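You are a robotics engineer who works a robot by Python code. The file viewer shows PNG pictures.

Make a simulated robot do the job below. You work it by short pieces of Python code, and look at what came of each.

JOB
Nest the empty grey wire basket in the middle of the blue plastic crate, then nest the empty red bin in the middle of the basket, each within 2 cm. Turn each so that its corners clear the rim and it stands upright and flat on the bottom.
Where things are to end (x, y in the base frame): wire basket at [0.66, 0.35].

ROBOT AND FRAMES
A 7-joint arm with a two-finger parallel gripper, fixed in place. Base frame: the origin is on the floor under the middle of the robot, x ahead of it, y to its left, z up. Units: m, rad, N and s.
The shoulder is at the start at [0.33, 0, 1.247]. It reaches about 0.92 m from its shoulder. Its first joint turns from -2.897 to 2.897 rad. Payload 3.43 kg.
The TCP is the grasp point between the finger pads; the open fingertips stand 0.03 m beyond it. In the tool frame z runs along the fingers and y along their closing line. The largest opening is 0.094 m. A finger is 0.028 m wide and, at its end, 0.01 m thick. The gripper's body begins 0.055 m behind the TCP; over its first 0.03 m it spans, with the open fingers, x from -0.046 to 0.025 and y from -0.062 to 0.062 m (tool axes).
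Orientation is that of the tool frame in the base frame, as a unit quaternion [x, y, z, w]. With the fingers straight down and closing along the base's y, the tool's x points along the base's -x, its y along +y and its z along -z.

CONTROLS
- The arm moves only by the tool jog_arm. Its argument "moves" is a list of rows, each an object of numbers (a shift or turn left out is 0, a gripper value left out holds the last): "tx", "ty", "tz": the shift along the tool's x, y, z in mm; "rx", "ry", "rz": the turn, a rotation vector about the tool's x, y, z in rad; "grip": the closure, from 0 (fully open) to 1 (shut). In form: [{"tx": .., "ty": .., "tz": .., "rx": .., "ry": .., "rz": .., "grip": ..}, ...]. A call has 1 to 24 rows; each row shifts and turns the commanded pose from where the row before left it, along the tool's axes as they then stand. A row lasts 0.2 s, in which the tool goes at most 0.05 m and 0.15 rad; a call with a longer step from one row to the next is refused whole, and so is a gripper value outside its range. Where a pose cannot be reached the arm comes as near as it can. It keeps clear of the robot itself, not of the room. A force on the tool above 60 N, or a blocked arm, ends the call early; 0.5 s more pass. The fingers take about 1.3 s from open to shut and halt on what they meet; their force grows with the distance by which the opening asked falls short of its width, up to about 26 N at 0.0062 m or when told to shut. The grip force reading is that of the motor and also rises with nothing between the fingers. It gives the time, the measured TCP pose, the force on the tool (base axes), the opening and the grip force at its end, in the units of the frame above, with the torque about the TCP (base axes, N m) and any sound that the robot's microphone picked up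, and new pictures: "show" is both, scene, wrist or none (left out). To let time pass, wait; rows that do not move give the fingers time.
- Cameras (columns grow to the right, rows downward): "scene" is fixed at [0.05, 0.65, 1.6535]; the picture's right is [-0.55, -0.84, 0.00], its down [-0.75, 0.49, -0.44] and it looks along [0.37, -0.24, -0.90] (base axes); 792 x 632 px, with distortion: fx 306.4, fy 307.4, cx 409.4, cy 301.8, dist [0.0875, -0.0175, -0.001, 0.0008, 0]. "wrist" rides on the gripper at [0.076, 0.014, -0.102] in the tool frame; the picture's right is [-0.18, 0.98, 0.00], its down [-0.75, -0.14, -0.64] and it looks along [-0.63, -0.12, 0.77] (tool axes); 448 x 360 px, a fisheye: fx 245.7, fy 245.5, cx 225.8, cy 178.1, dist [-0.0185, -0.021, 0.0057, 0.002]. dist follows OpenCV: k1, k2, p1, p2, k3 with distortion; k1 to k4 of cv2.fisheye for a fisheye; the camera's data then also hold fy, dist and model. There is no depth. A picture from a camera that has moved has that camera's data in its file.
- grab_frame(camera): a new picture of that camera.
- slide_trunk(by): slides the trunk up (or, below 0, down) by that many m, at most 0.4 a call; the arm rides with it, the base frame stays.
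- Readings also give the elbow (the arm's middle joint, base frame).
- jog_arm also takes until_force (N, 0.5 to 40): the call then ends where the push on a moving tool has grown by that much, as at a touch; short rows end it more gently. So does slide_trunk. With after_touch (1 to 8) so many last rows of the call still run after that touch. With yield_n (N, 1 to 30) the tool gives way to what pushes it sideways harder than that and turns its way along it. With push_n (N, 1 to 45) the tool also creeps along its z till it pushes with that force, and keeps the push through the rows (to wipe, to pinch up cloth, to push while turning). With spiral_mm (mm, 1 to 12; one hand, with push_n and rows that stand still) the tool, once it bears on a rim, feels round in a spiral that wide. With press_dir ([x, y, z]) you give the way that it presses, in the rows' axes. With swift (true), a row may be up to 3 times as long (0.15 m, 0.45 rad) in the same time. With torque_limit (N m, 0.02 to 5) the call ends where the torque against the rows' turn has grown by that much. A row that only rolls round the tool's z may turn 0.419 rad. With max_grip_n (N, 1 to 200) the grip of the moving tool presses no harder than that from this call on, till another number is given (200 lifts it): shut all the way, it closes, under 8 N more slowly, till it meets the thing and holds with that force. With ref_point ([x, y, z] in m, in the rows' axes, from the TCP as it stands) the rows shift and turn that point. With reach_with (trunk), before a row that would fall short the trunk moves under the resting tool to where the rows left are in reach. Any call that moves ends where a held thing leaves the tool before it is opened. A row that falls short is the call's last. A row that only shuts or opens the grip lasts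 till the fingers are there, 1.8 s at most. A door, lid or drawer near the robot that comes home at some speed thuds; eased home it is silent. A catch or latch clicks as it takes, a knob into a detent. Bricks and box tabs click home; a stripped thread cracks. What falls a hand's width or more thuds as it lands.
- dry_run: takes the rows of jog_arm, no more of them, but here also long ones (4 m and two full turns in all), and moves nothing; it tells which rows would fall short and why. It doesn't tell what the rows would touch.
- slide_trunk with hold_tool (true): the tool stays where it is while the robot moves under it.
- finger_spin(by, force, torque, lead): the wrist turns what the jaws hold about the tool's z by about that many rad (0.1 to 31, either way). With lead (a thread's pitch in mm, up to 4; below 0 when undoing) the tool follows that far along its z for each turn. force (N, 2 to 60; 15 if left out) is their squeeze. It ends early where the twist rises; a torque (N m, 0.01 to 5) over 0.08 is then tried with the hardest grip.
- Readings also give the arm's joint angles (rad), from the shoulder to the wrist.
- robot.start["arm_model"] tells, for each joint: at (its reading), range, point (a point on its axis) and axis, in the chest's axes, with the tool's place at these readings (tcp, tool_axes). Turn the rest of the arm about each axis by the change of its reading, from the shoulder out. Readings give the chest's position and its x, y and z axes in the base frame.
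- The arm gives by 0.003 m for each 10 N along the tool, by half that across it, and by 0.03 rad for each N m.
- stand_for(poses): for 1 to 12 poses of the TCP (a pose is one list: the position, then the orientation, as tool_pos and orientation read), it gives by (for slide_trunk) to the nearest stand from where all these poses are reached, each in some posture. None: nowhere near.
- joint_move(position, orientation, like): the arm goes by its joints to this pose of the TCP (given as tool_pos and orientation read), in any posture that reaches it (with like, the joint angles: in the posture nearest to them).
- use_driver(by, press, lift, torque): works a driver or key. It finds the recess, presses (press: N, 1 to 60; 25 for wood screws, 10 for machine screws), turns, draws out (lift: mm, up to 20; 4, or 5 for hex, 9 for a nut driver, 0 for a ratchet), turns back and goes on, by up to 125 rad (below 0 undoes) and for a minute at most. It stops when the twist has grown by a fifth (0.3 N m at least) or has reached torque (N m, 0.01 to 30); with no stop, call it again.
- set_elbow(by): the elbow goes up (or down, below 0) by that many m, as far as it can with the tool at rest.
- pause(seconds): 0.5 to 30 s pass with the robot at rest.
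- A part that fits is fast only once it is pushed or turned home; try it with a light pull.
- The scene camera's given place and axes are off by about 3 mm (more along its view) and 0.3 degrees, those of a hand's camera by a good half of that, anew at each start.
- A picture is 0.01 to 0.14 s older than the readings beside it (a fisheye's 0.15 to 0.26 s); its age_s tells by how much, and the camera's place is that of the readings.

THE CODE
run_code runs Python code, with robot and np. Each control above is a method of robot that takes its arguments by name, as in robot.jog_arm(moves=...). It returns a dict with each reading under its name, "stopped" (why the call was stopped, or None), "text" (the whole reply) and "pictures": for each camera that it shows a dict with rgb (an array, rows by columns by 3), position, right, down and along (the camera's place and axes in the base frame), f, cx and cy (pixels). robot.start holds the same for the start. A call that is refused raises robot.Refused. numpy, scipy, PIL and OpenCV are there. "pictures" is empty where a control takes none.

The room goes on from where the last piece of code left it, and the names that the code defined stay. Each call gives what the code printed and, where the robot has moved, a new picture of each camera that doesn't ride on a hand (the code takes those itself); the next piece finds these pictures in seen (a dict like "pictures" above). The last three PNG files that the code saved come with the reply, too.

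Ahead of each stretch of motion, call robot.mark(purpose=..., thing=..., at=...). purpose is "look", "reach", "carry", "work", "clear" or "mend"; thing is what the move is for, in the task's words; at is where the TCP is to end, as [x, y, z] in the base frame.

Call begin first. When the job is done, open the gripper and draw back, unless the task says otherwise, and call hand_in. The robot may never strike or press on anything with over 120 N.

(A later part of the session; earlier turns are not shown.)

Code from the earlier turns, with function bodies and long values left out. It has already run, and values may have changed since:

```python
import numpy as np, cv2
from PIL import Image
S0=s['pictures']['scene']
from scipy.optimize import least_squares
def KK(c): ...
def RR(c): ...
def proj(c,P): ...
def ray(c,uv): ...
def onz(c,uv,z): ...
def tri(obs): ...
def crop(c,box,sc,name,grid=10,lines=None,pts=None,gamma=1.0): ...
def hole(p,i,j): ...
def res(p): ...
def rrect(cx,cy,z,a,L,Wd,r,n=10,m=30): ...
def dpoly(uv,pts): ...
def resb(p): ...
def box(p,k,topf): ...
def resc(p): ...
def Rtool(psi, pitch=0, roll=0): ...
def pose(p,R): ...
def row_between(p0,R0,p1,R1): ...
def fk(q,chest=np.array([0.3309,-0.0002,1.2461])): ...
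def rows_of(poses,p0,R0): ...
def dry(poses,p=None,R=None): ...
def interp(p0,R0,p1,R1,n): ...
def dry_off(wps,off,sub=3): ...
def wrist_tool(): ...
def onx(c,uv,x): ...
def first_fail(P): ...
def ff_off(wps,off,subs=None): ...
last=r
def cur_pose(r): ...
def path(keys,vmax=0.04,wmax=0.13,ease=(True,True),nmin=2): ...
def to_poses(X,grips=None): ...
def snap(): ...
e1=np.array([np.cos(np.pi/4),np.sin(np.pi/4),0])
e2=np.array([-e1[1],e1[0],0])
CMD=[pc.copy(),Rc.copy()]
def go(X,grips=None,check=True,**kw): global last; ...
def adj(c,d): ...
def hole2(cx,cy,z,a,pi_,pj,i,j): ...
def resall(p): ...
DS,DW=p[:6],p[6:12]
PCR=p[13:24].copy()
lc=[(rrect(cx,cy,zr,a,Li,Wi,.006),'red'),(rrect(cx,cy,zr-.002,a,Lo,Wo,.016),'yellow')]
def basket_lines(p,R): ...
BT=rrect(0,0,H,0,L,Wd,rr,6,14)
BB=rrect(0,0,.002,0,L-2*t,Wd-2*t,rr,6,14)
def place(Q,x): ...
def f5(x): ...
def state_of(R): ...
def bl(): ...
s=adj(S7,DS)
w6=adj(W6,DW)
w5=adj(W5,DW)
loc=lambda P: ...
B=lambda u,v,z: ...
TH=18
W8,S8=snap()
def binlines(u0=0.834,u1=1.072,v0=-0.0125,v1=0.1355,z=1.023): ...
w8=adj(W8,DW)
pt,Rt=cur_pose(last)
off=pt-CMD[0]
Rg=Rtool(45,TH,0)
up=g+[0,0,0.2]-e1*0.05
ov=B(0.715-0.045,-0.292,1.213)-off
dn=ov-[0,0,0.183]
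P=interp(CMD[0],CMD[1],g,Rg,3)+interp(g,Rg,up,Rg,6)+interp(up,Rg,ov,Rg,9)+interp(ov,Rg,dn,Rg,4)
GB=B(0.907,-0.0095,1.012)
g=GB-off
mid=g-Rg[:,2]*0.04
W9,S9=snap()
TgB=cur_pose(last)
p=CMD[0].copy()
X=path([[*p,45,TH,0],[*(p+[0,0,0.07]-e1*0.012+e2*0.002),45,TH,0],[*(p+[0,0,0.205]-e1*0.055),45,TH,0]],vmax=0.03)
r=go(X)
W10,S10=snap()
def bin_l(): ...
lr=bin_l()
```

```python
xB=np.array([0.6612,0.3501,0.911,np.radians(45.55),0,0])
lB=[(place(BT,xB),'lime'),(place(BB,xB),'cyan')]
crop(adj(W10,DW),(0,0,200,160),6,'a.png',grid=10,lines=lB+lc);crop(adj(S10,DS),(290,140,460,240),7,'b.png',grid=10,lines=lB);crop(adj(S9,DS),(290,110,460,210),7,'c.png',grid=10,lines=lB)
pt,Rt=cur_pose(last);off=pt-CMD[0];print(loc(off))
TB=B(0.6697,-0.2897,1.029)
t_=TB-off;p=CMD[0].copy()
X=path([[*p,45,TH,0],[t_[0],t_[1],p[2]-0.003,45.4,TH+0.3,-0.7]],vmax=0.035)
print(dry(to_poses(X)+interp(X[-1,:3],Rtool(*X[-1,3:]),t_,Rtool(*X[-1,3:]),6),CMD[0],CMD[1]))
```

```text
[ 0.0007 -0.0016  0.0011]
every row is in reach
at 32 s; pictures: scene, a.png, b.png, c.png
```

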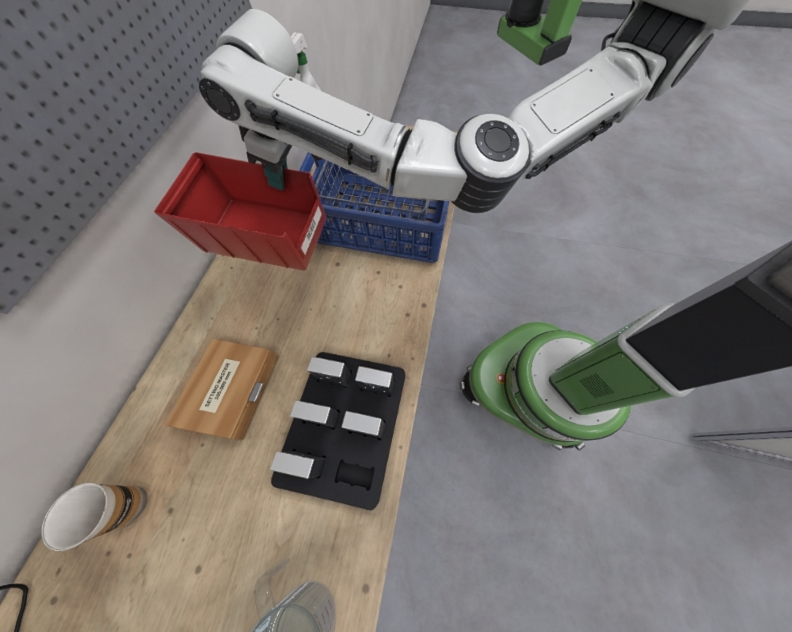

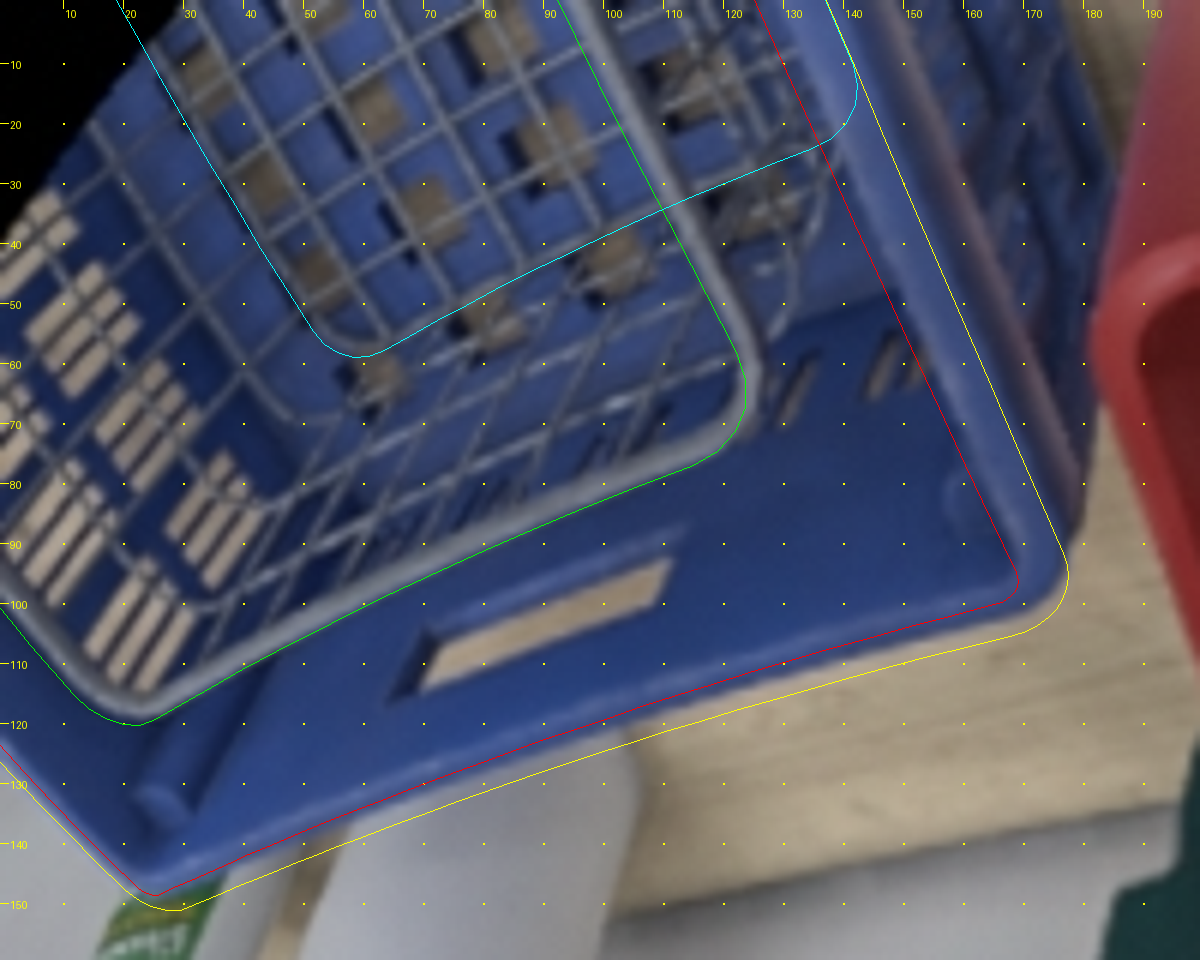

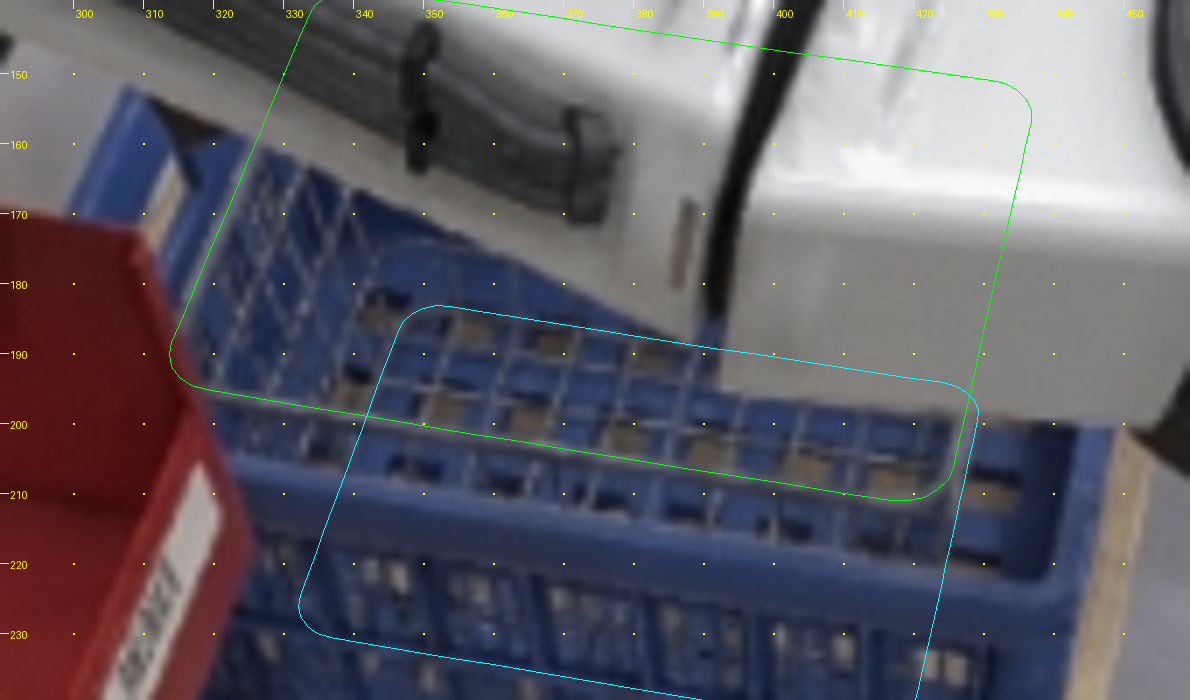

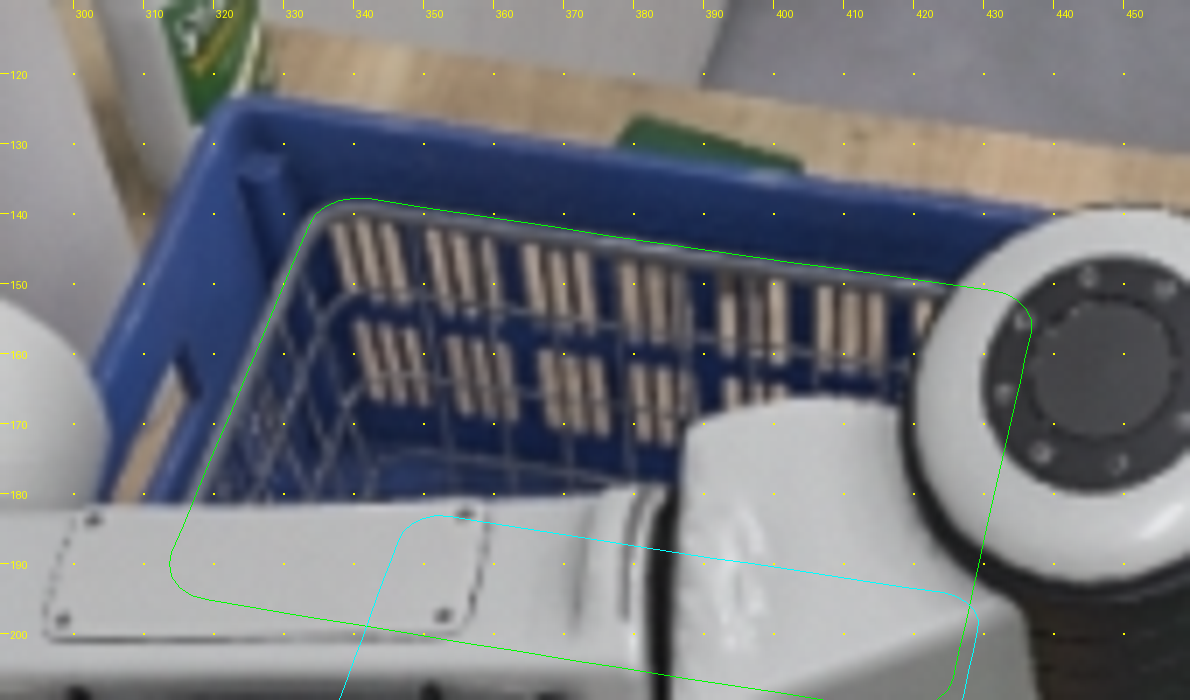

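```python
TB=B(0.6695,-0.289,1.029);t_=TB-off;p=CMD[0].copy();OR=(45.6,TH+0.3,-0.7)
robot.mark(purpose='carry',thing='red bin',at=[float(v) for v in TB])
X=path([[*p,45,TH,0],[t_[0],t_[1],p[2]-0.003,*OR]],vmax=0.035)
r=go(X)
W11,S11=snap();lr=bin_l()
xB[:2]+=e2[:2]*0.0025;lB=[(place(BT,xB),'yellow'),(place(BB,xB),'orange')]
crop(adj(W11,DW),(0,0,448,300),3,'b.png',grid=20,lines=lr+lB);crop(adj(S11,DS),(280,30,490,270),5,'c.png',grid=10,lines=lr+lB,gamma=.8)
```

```text
t: 34.7
tool_pos: [0.6763, 0.2693, 1.2116]
orientation: [-0.382, 0.91, 0.066, 0.146]
ft_force: [-0.4, 0.1, -4.5]
moment: [-0.29, -0.02, 0.01]
finger_gap: 0.0073
grip_force: 25.8
joint angles: [-1.628, 1.492, 1.333, 2.042, -1.304, -1.7, -1.145]
elbow: [0.345, 0.3718, 1.3423]
joints allow a turn about the tool's z of: [0.0, -1.92]
trunk travel left (down, up): [-0.561, 0.049]
chest position: [0.3307, 0.0009, 1.363]
chest axes: [[1.0, 0.0, -0.0002], [0.0, 1.0, -0.0002], [0.0002, 0.0002, 1.0]]
stops so far: 1
[ 0.6686 -0.2878  1.2116] [45.4593 18.4357 -0.5181]
at 35 s; pictures: scene, b.png, c.png
```

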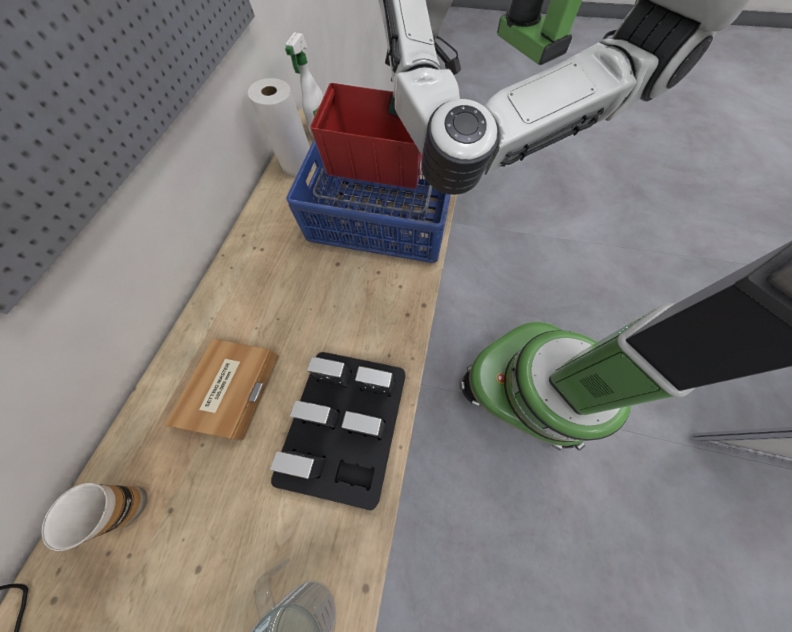

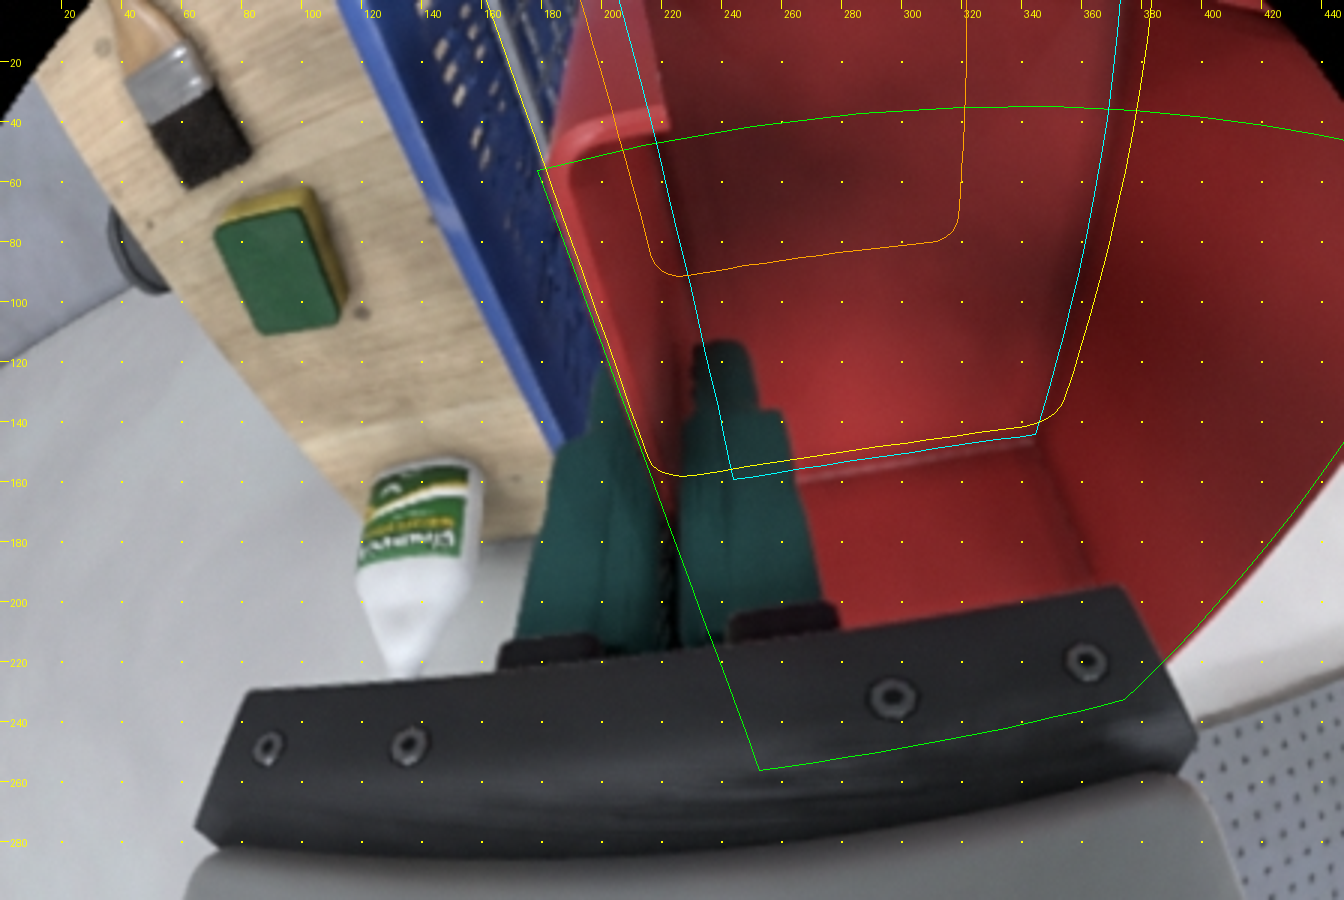

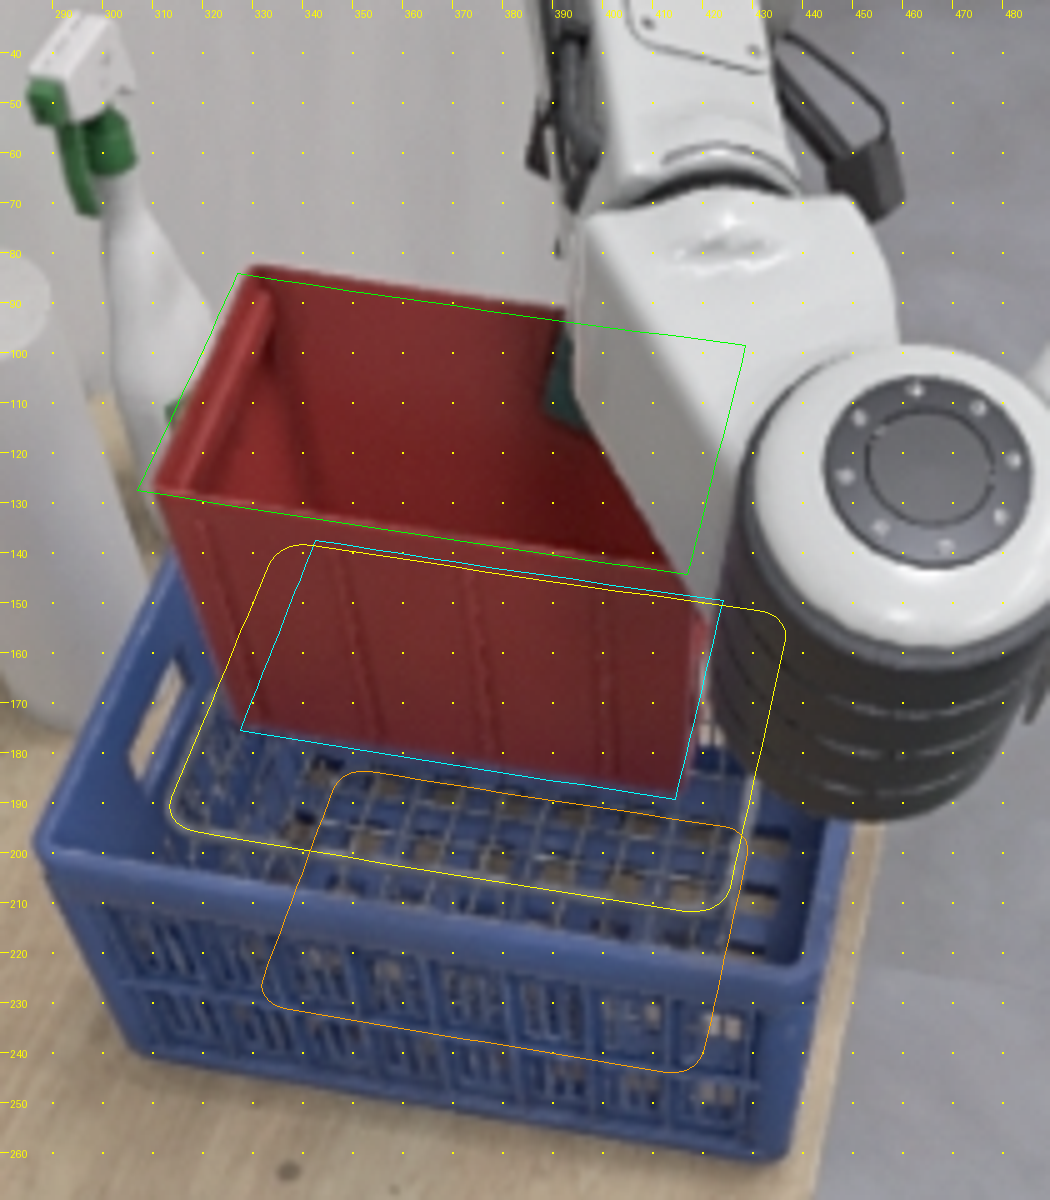

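```python
p=CMD[0].copy();q=p+e1*0.003;OR=(45.7,TH+0.0,-0.7)
robot.mark(purpose='carry',thing='red bin',at=[float(q[0]),float(q[1]),1.031])
X=path([[*p,45.6,TH+0.3,-0.7],[q[0],q[1],1.15,*OR],[q[0],q[1],1.046,*OR]],vmax=0.028)
r=go(X)
if r and not r['stopped'] and r['ft_force'][2]<-2:
    X=np.array([[q[0],q[1],z,*OR] for z in np.arange(1.043,1.018,-0.003)])
    r=go(X,until_force=3.5)
W12,S12=snap();lr=bin_l()
crop(adj(W12,DW),(0,0,448,360),3,'b.png',grid=20,lines=lr+lB);crop(adj(S12,DS),(280,30,490,270),5,'c.png',grid=10,lines=lr+lB,gamma=.8)
```

```text
t: 36.8
tool_pos: [0.6799, 0.2717, 1.0455]
orientation: [-0.385, 0.909, 0.067, 0.144]
ft_force: [0.2, 0.7, -2.4]
moment: [-0.26, -0.03, 0.01]
finger_gap: 0.0073
grip_force: 26.0
joint angles: [-1.674, 1.248, 1.639, 1.995, -0.958, -1.513, -1.121]
elbow: [0.3304, 0.3534, 1.2462]
joints allow a turn about the tool's z of: [1.222, -2.443]
trunk travel left (down, up): [-0.561, 0.049]
chest position: [0.3308, 0.0004, 1.3668]
chest axes: [[1.0, 0.0, -0.0002], [0.0, 1.0, -0.0002], [0.0002, 0.0002, 1.0]]
stops so far: 1
t: 38.8
tool_pos: [0.6791, 0.2722, 1.029]
orientation: [-0.383, 0.91, 0.073, 0.142]
ft_force: [0.2, 0.2, -1.5]
moment: [-0.22, 0.16, -0.01]
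finger_gap: 0.0073
grip_force: 26.0
joint angles: [-1.669, 1.241, 1.672, 1.981, -0.93, -1.494, -1.126]
elbow: [0.3329, 0.3521, 1.2429]
joints allow a turn about the tool's z of: [1.222, -2.618]
trunk travel left (down, up): [-0.561, 0.049]
chest position: [0.33, 0.0001, 1.3655]
chest axes: [[1.0, 0.0, -0.0002], [0.0, 1.0, -0.0002], [0.0002, 0.0002, 1.0]]
stops so far: 1
stopped in row 8: the force on the tool changed by as much as was asked; the commanded pose now lies on the row's line, as far along as the tool got
[ 0.6727 -0.2877  1.029 ] [45.4161 18.3167 -1.4535]
at 39 s; pictures: scene, b.png, c.png
```

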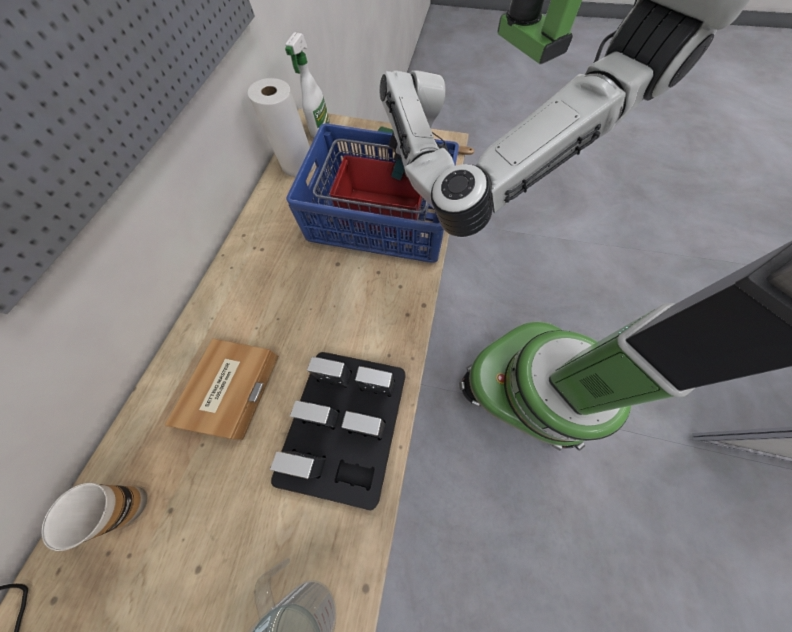

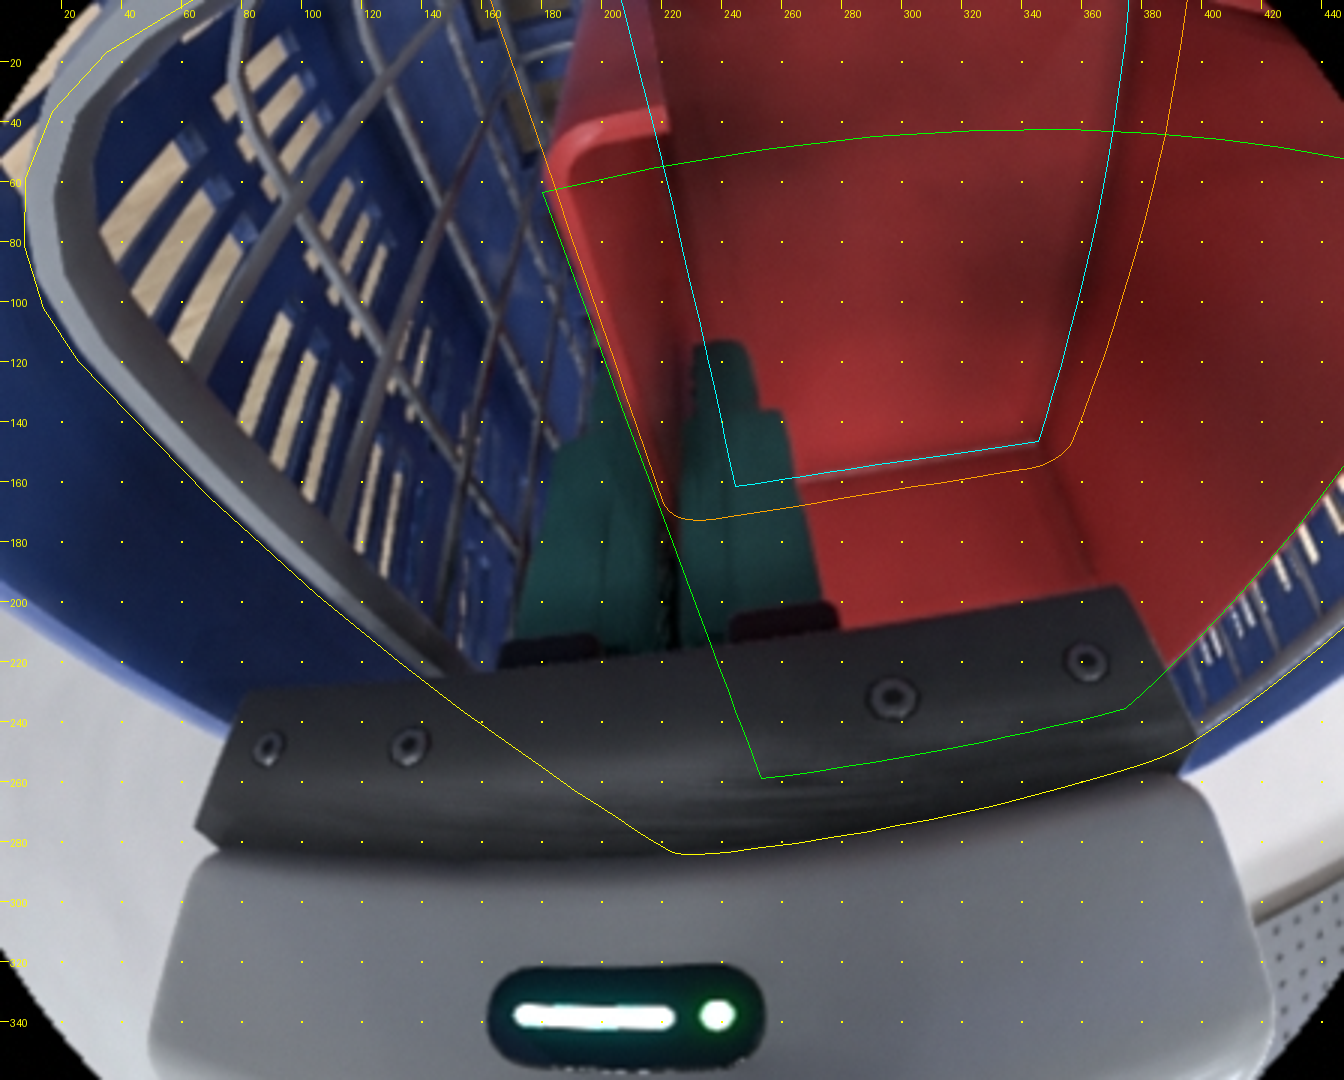

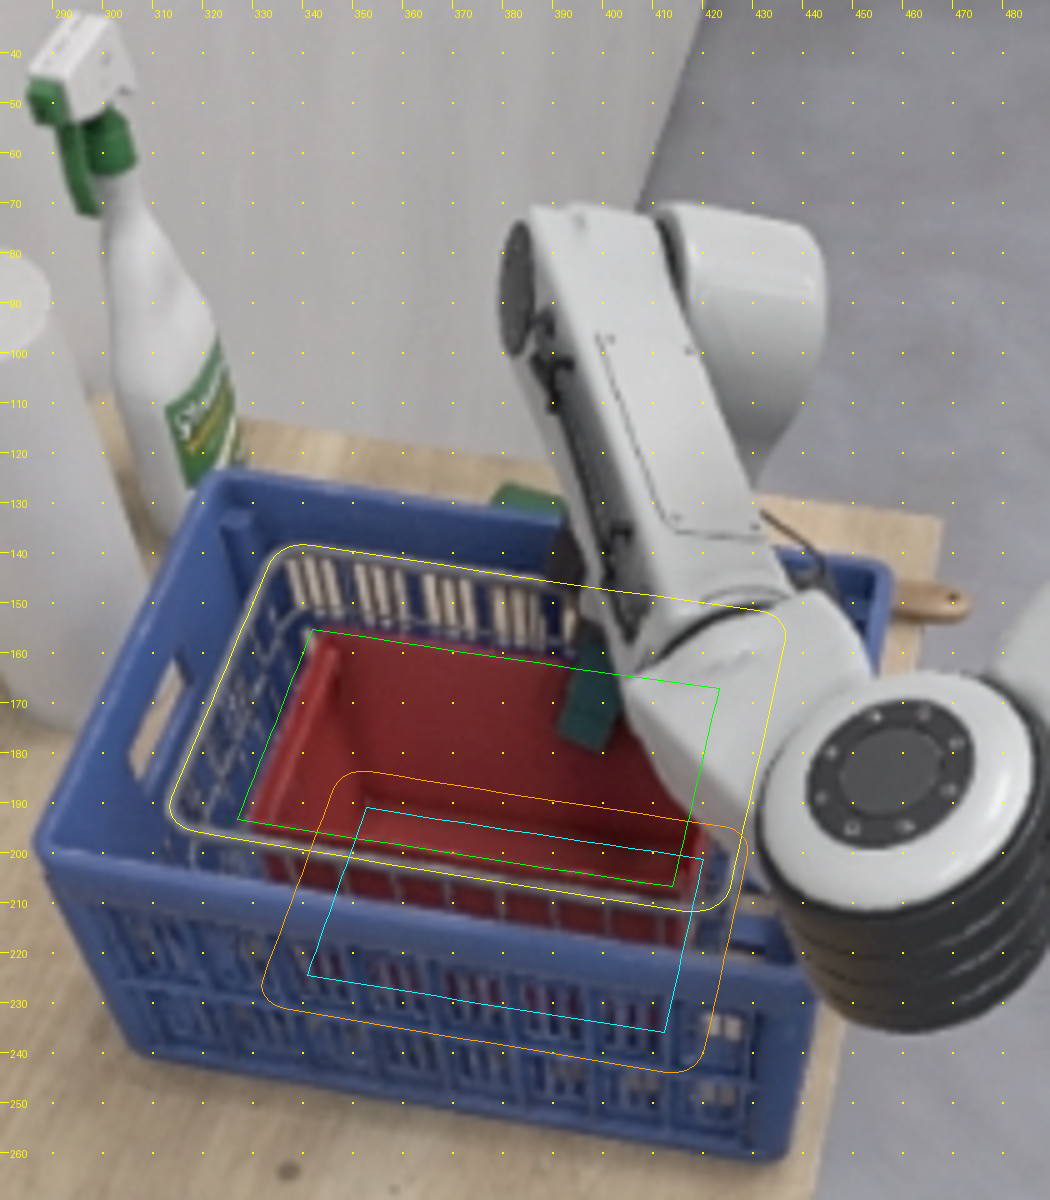

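```python
p=np.array([q[0],q[1],1.029]);CMD[0]=p.copy();CMD[1]=Rtool(*OR);ax=-CMD[1][:,2]
end=p+ax*0.17
robot.mark(purpose='clear',thing='red bin',at=[float(v) for v in end])
X=path([[*p,*OR],[*end,*OR]],vmax=0.028)
print(dry(to_poses(X),CMD[0],CMD[1]))
r=go(np.array([[*p,*OR]]),grips=[0.785])
if r and not r['stopped'] and r['finger_gap']>0.016:
    g=[0.785 if x[2]<1.135 else 0.0 for x in X]
    r=go(np.vstack([X,X[-1:]]),grips=g+[0.0])
W13,S13=snap()
crop(adj(W13,DW),(0,0,448,260),3,'b.png',grid=20,lines=lB+lc);crop(adj(S13,DS),(280,100,480,270),6,'c.png',grid=10,gamma=.8)
```

```text
every row is in reach
t: 39.6
tool_pos: [0.679, 0.2726, 1.0286]
orientation: [-0.385, 0.909, 0.069, 0.144]
ft_force: [-0.4, -0.2, 1.0]
mean force: [0.3, -0.01, -0.06]
moment: [0.0, -0.02, 0.0]
finger_gap: 0.0203
grip_force: 0.1
joint angles: [-1.676, 1.237, 1.672, 1.981, -0.93, -1.487, -1.122]
elbow: [0.3298, 0.3507, 1.2434]
joints allow a turn about the tool's z of: [1.222, -2.618]
trunk travel left (down, up): [-0.561, 0.049]
chest position: [0.33, 0.0001, 1.3656]
chest axes: [[1.0, 0.0, -0.0001], [0.0, 1.0, -0.0001], [0.0001, 0.0001, 1.0]]
stops so far: 1
t: 41.9
tool_pos: [0.6437, 0.2326, 1.1896]
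orientation: [-0.385, 0.909, 0.067, 0.144]
ft_force: [0.5, -0.3, 0.7]
moment: [-0.01, 0.0, -0.03]
finger_gap: 0.0914
grip_force: 0.9
joint angles: [-1.663, 1.473, 1.379, 2.206, -1.29, -1.71, -1.281]
elbow: [0.3321, 0.3716, 1.3347]
joints allow a turn about the tool's z of: [0.698, -1.745]
trunk travel left (down, up): [-0.561, 0.049]
chest position: [0.3304, -0.0005, 1.3625]
chest axes: [[1.0, 0.0, -0.0001], [0.0, 1.0, -0.0001], [0.0001, 0.0001, 1.0]]
stops so far: 1
at 42 s; pictures: scene, b.png, c.png
```

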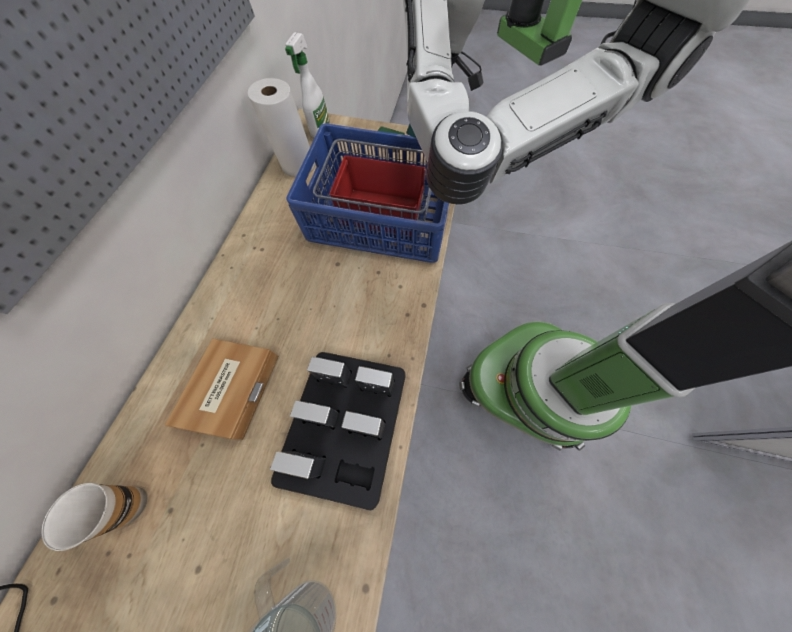

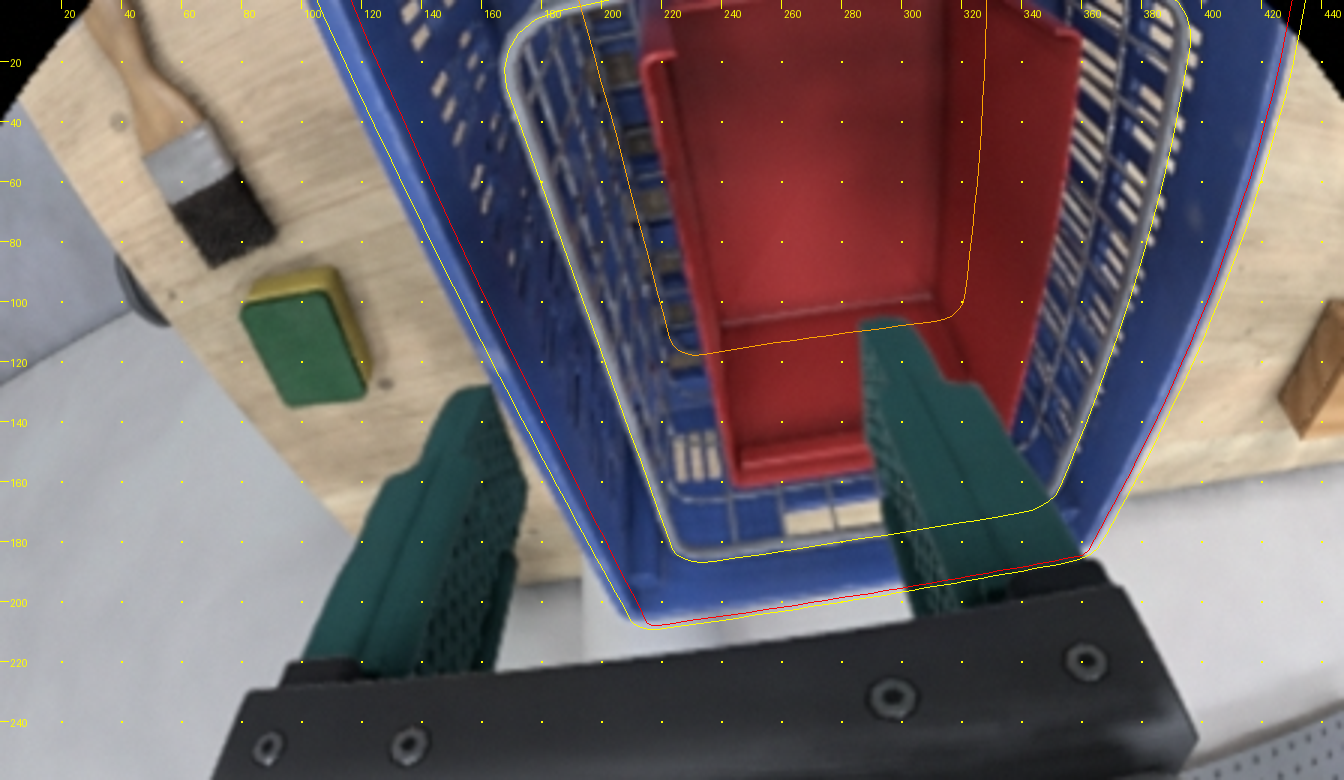

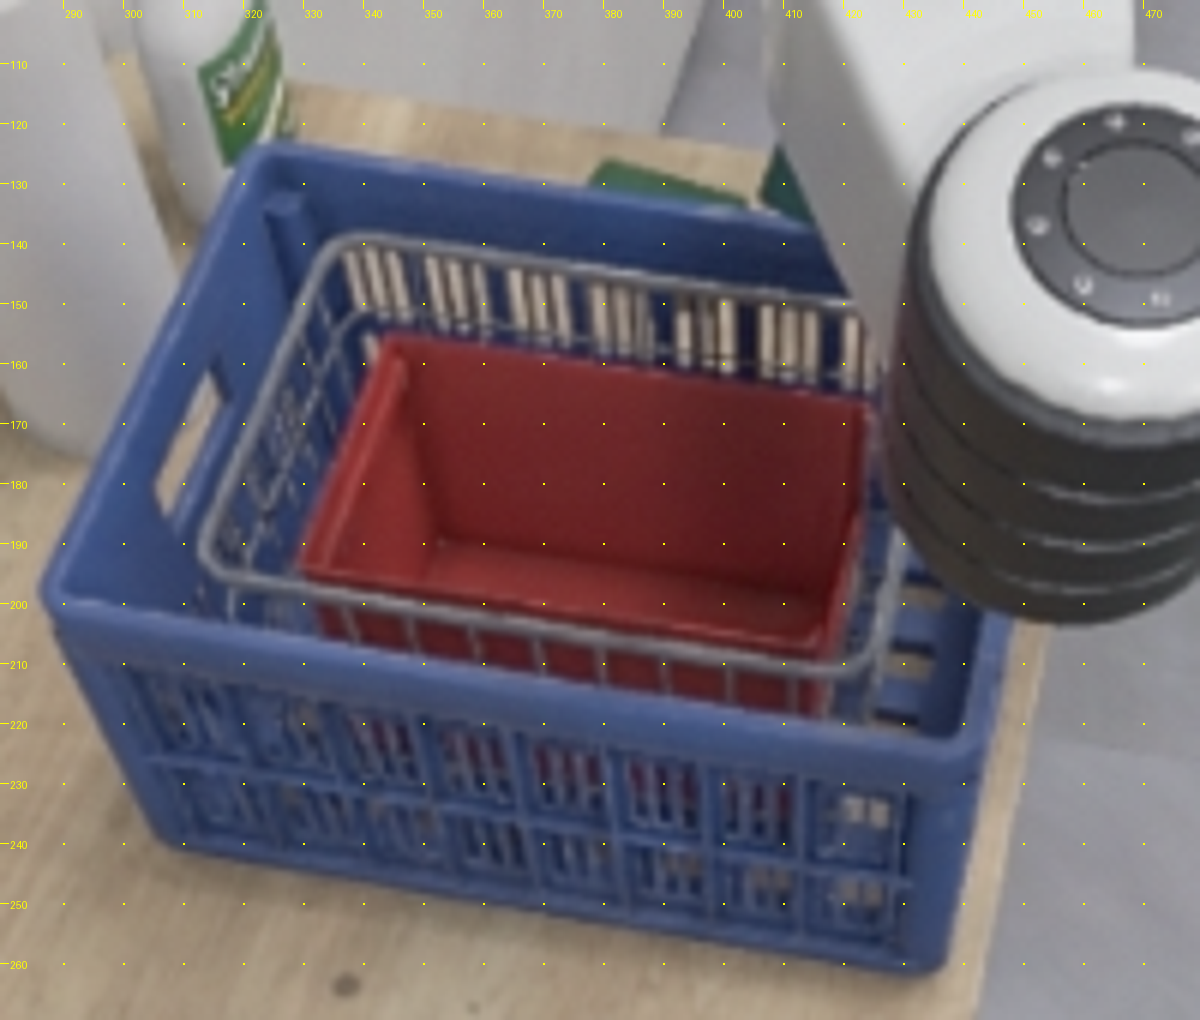

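```python
W14,S14=snap();s=adj(S14,DS);w=adj(W14,DW)
C={}
for k,v in {'TFR':[(s,(424,166.3)),(w,(214,18))],'TFL':[(s,(415,207.5)),(w,(359.5,11))],'TBR':[(s,(343.5,155)),(w,(244.5,162))]}.items():
    P,e=tri(v);C[k]=P;print(k,loc(P),e)
C['TBL']=onz(s,(329,194.5),np.mean([c[2] for c in C.values()]));print(loc(C['TBL']))
cb=np.mean(list(C.values()),0);print('bin centre',cb)
ts=[(342,138.8),(370,142.8),(400,147.2),(420,150.3),(334,142),(325,161),(316,182),(313.5,191),(318,195.6),(345,200),(380,205.6),(410,210.4),(420,211),(426,205),(428.5,192)]
tw=[(169,25),(181,60),(195,98),(210,140),(224,180),(235,184.5),(270,179.5),(394,20),(385,60),(372,108),(352,162),(182,5)]
o=least_squares(lambda x:np.r_[dpoly(proj(s,place(BT,x)),ts),.6*dpoly(proj(w,place(BT,x)),tw)],xB,x_scale=.01);print('basket',o.x[:3],np.degrees(o.x[3:]),np.abs(o.fun).max())
print('crate',PCR[:2],'basket-crate',np.linalg.norm(o.x[:2]-PCR[:2]),'bin-basket',np.linalg.norm(cb[:2]-o.x[:2]),'basket-goal',np.linalg.norm(o.x[:2]-[.66,.35]))
d=np.abs(cv2.GaussianBlur(S14['rgb'].astype(float),(5,5),0)-cv2.GaussianBlur(S0['rgb'].astype(float),(5,5),0)).max(2)
Image.fromarray(np.clip(d*4,0,255).astype(np.uint8)).save('a.png')
crop(w,(0,0,448,260),3,'b.png',grid=0,lines=[(place(BT,o.x),'lime')]+lc)
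```

```text
TFR [ 0.5972 -0.2891  1.043 ] [array([0.8, 0.5]), array([0.1, 2.6])]
TFL [ 0.5955 -0.1426  1.0409] [array([0.1, 0.1]), array([-0. ,  0.4])]
TBR [ 0.8333 -0.2877  1.0389] [array([0.3, 0.6]), array([-0.3,  1. ])]
[ 0.8298 -0.1378  1.0409]
bin centre [0.6564 0.3533 1.0409]
basket [0.6593 0.3528 0.9094] [45.464   0.1365  0.4413] 0.9200239134141217
crate [0.6573 0.3536] basket-crate 0.002189524746947946 bin-basket 0.00301670222098438 basket-goal 0.0029224118186132074
at 42 s; pictures: a.png, b.png
```

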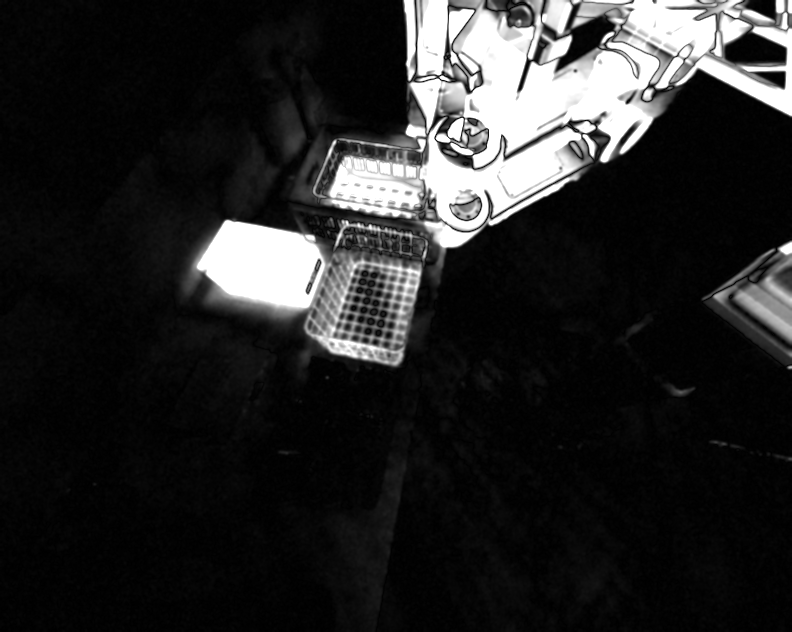

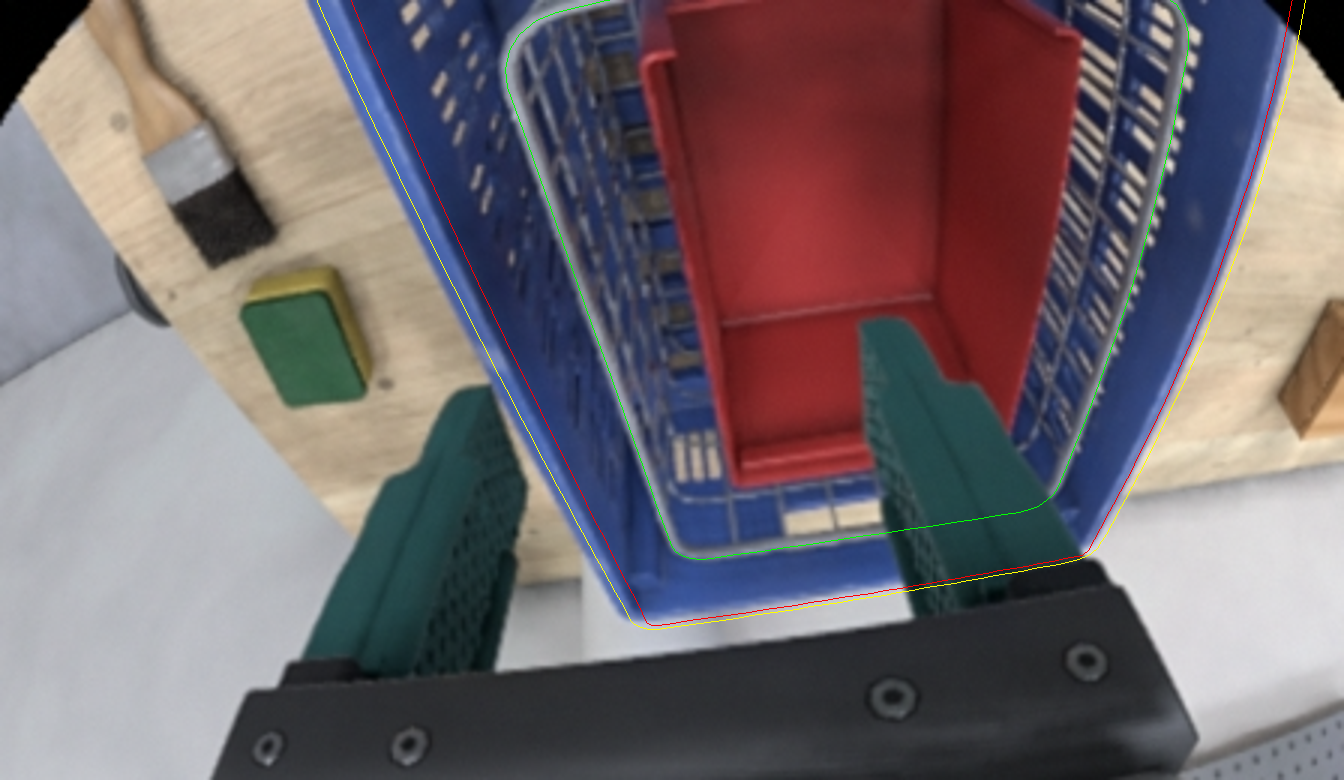

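Request:
hand_in()

```text
Handed in.
```

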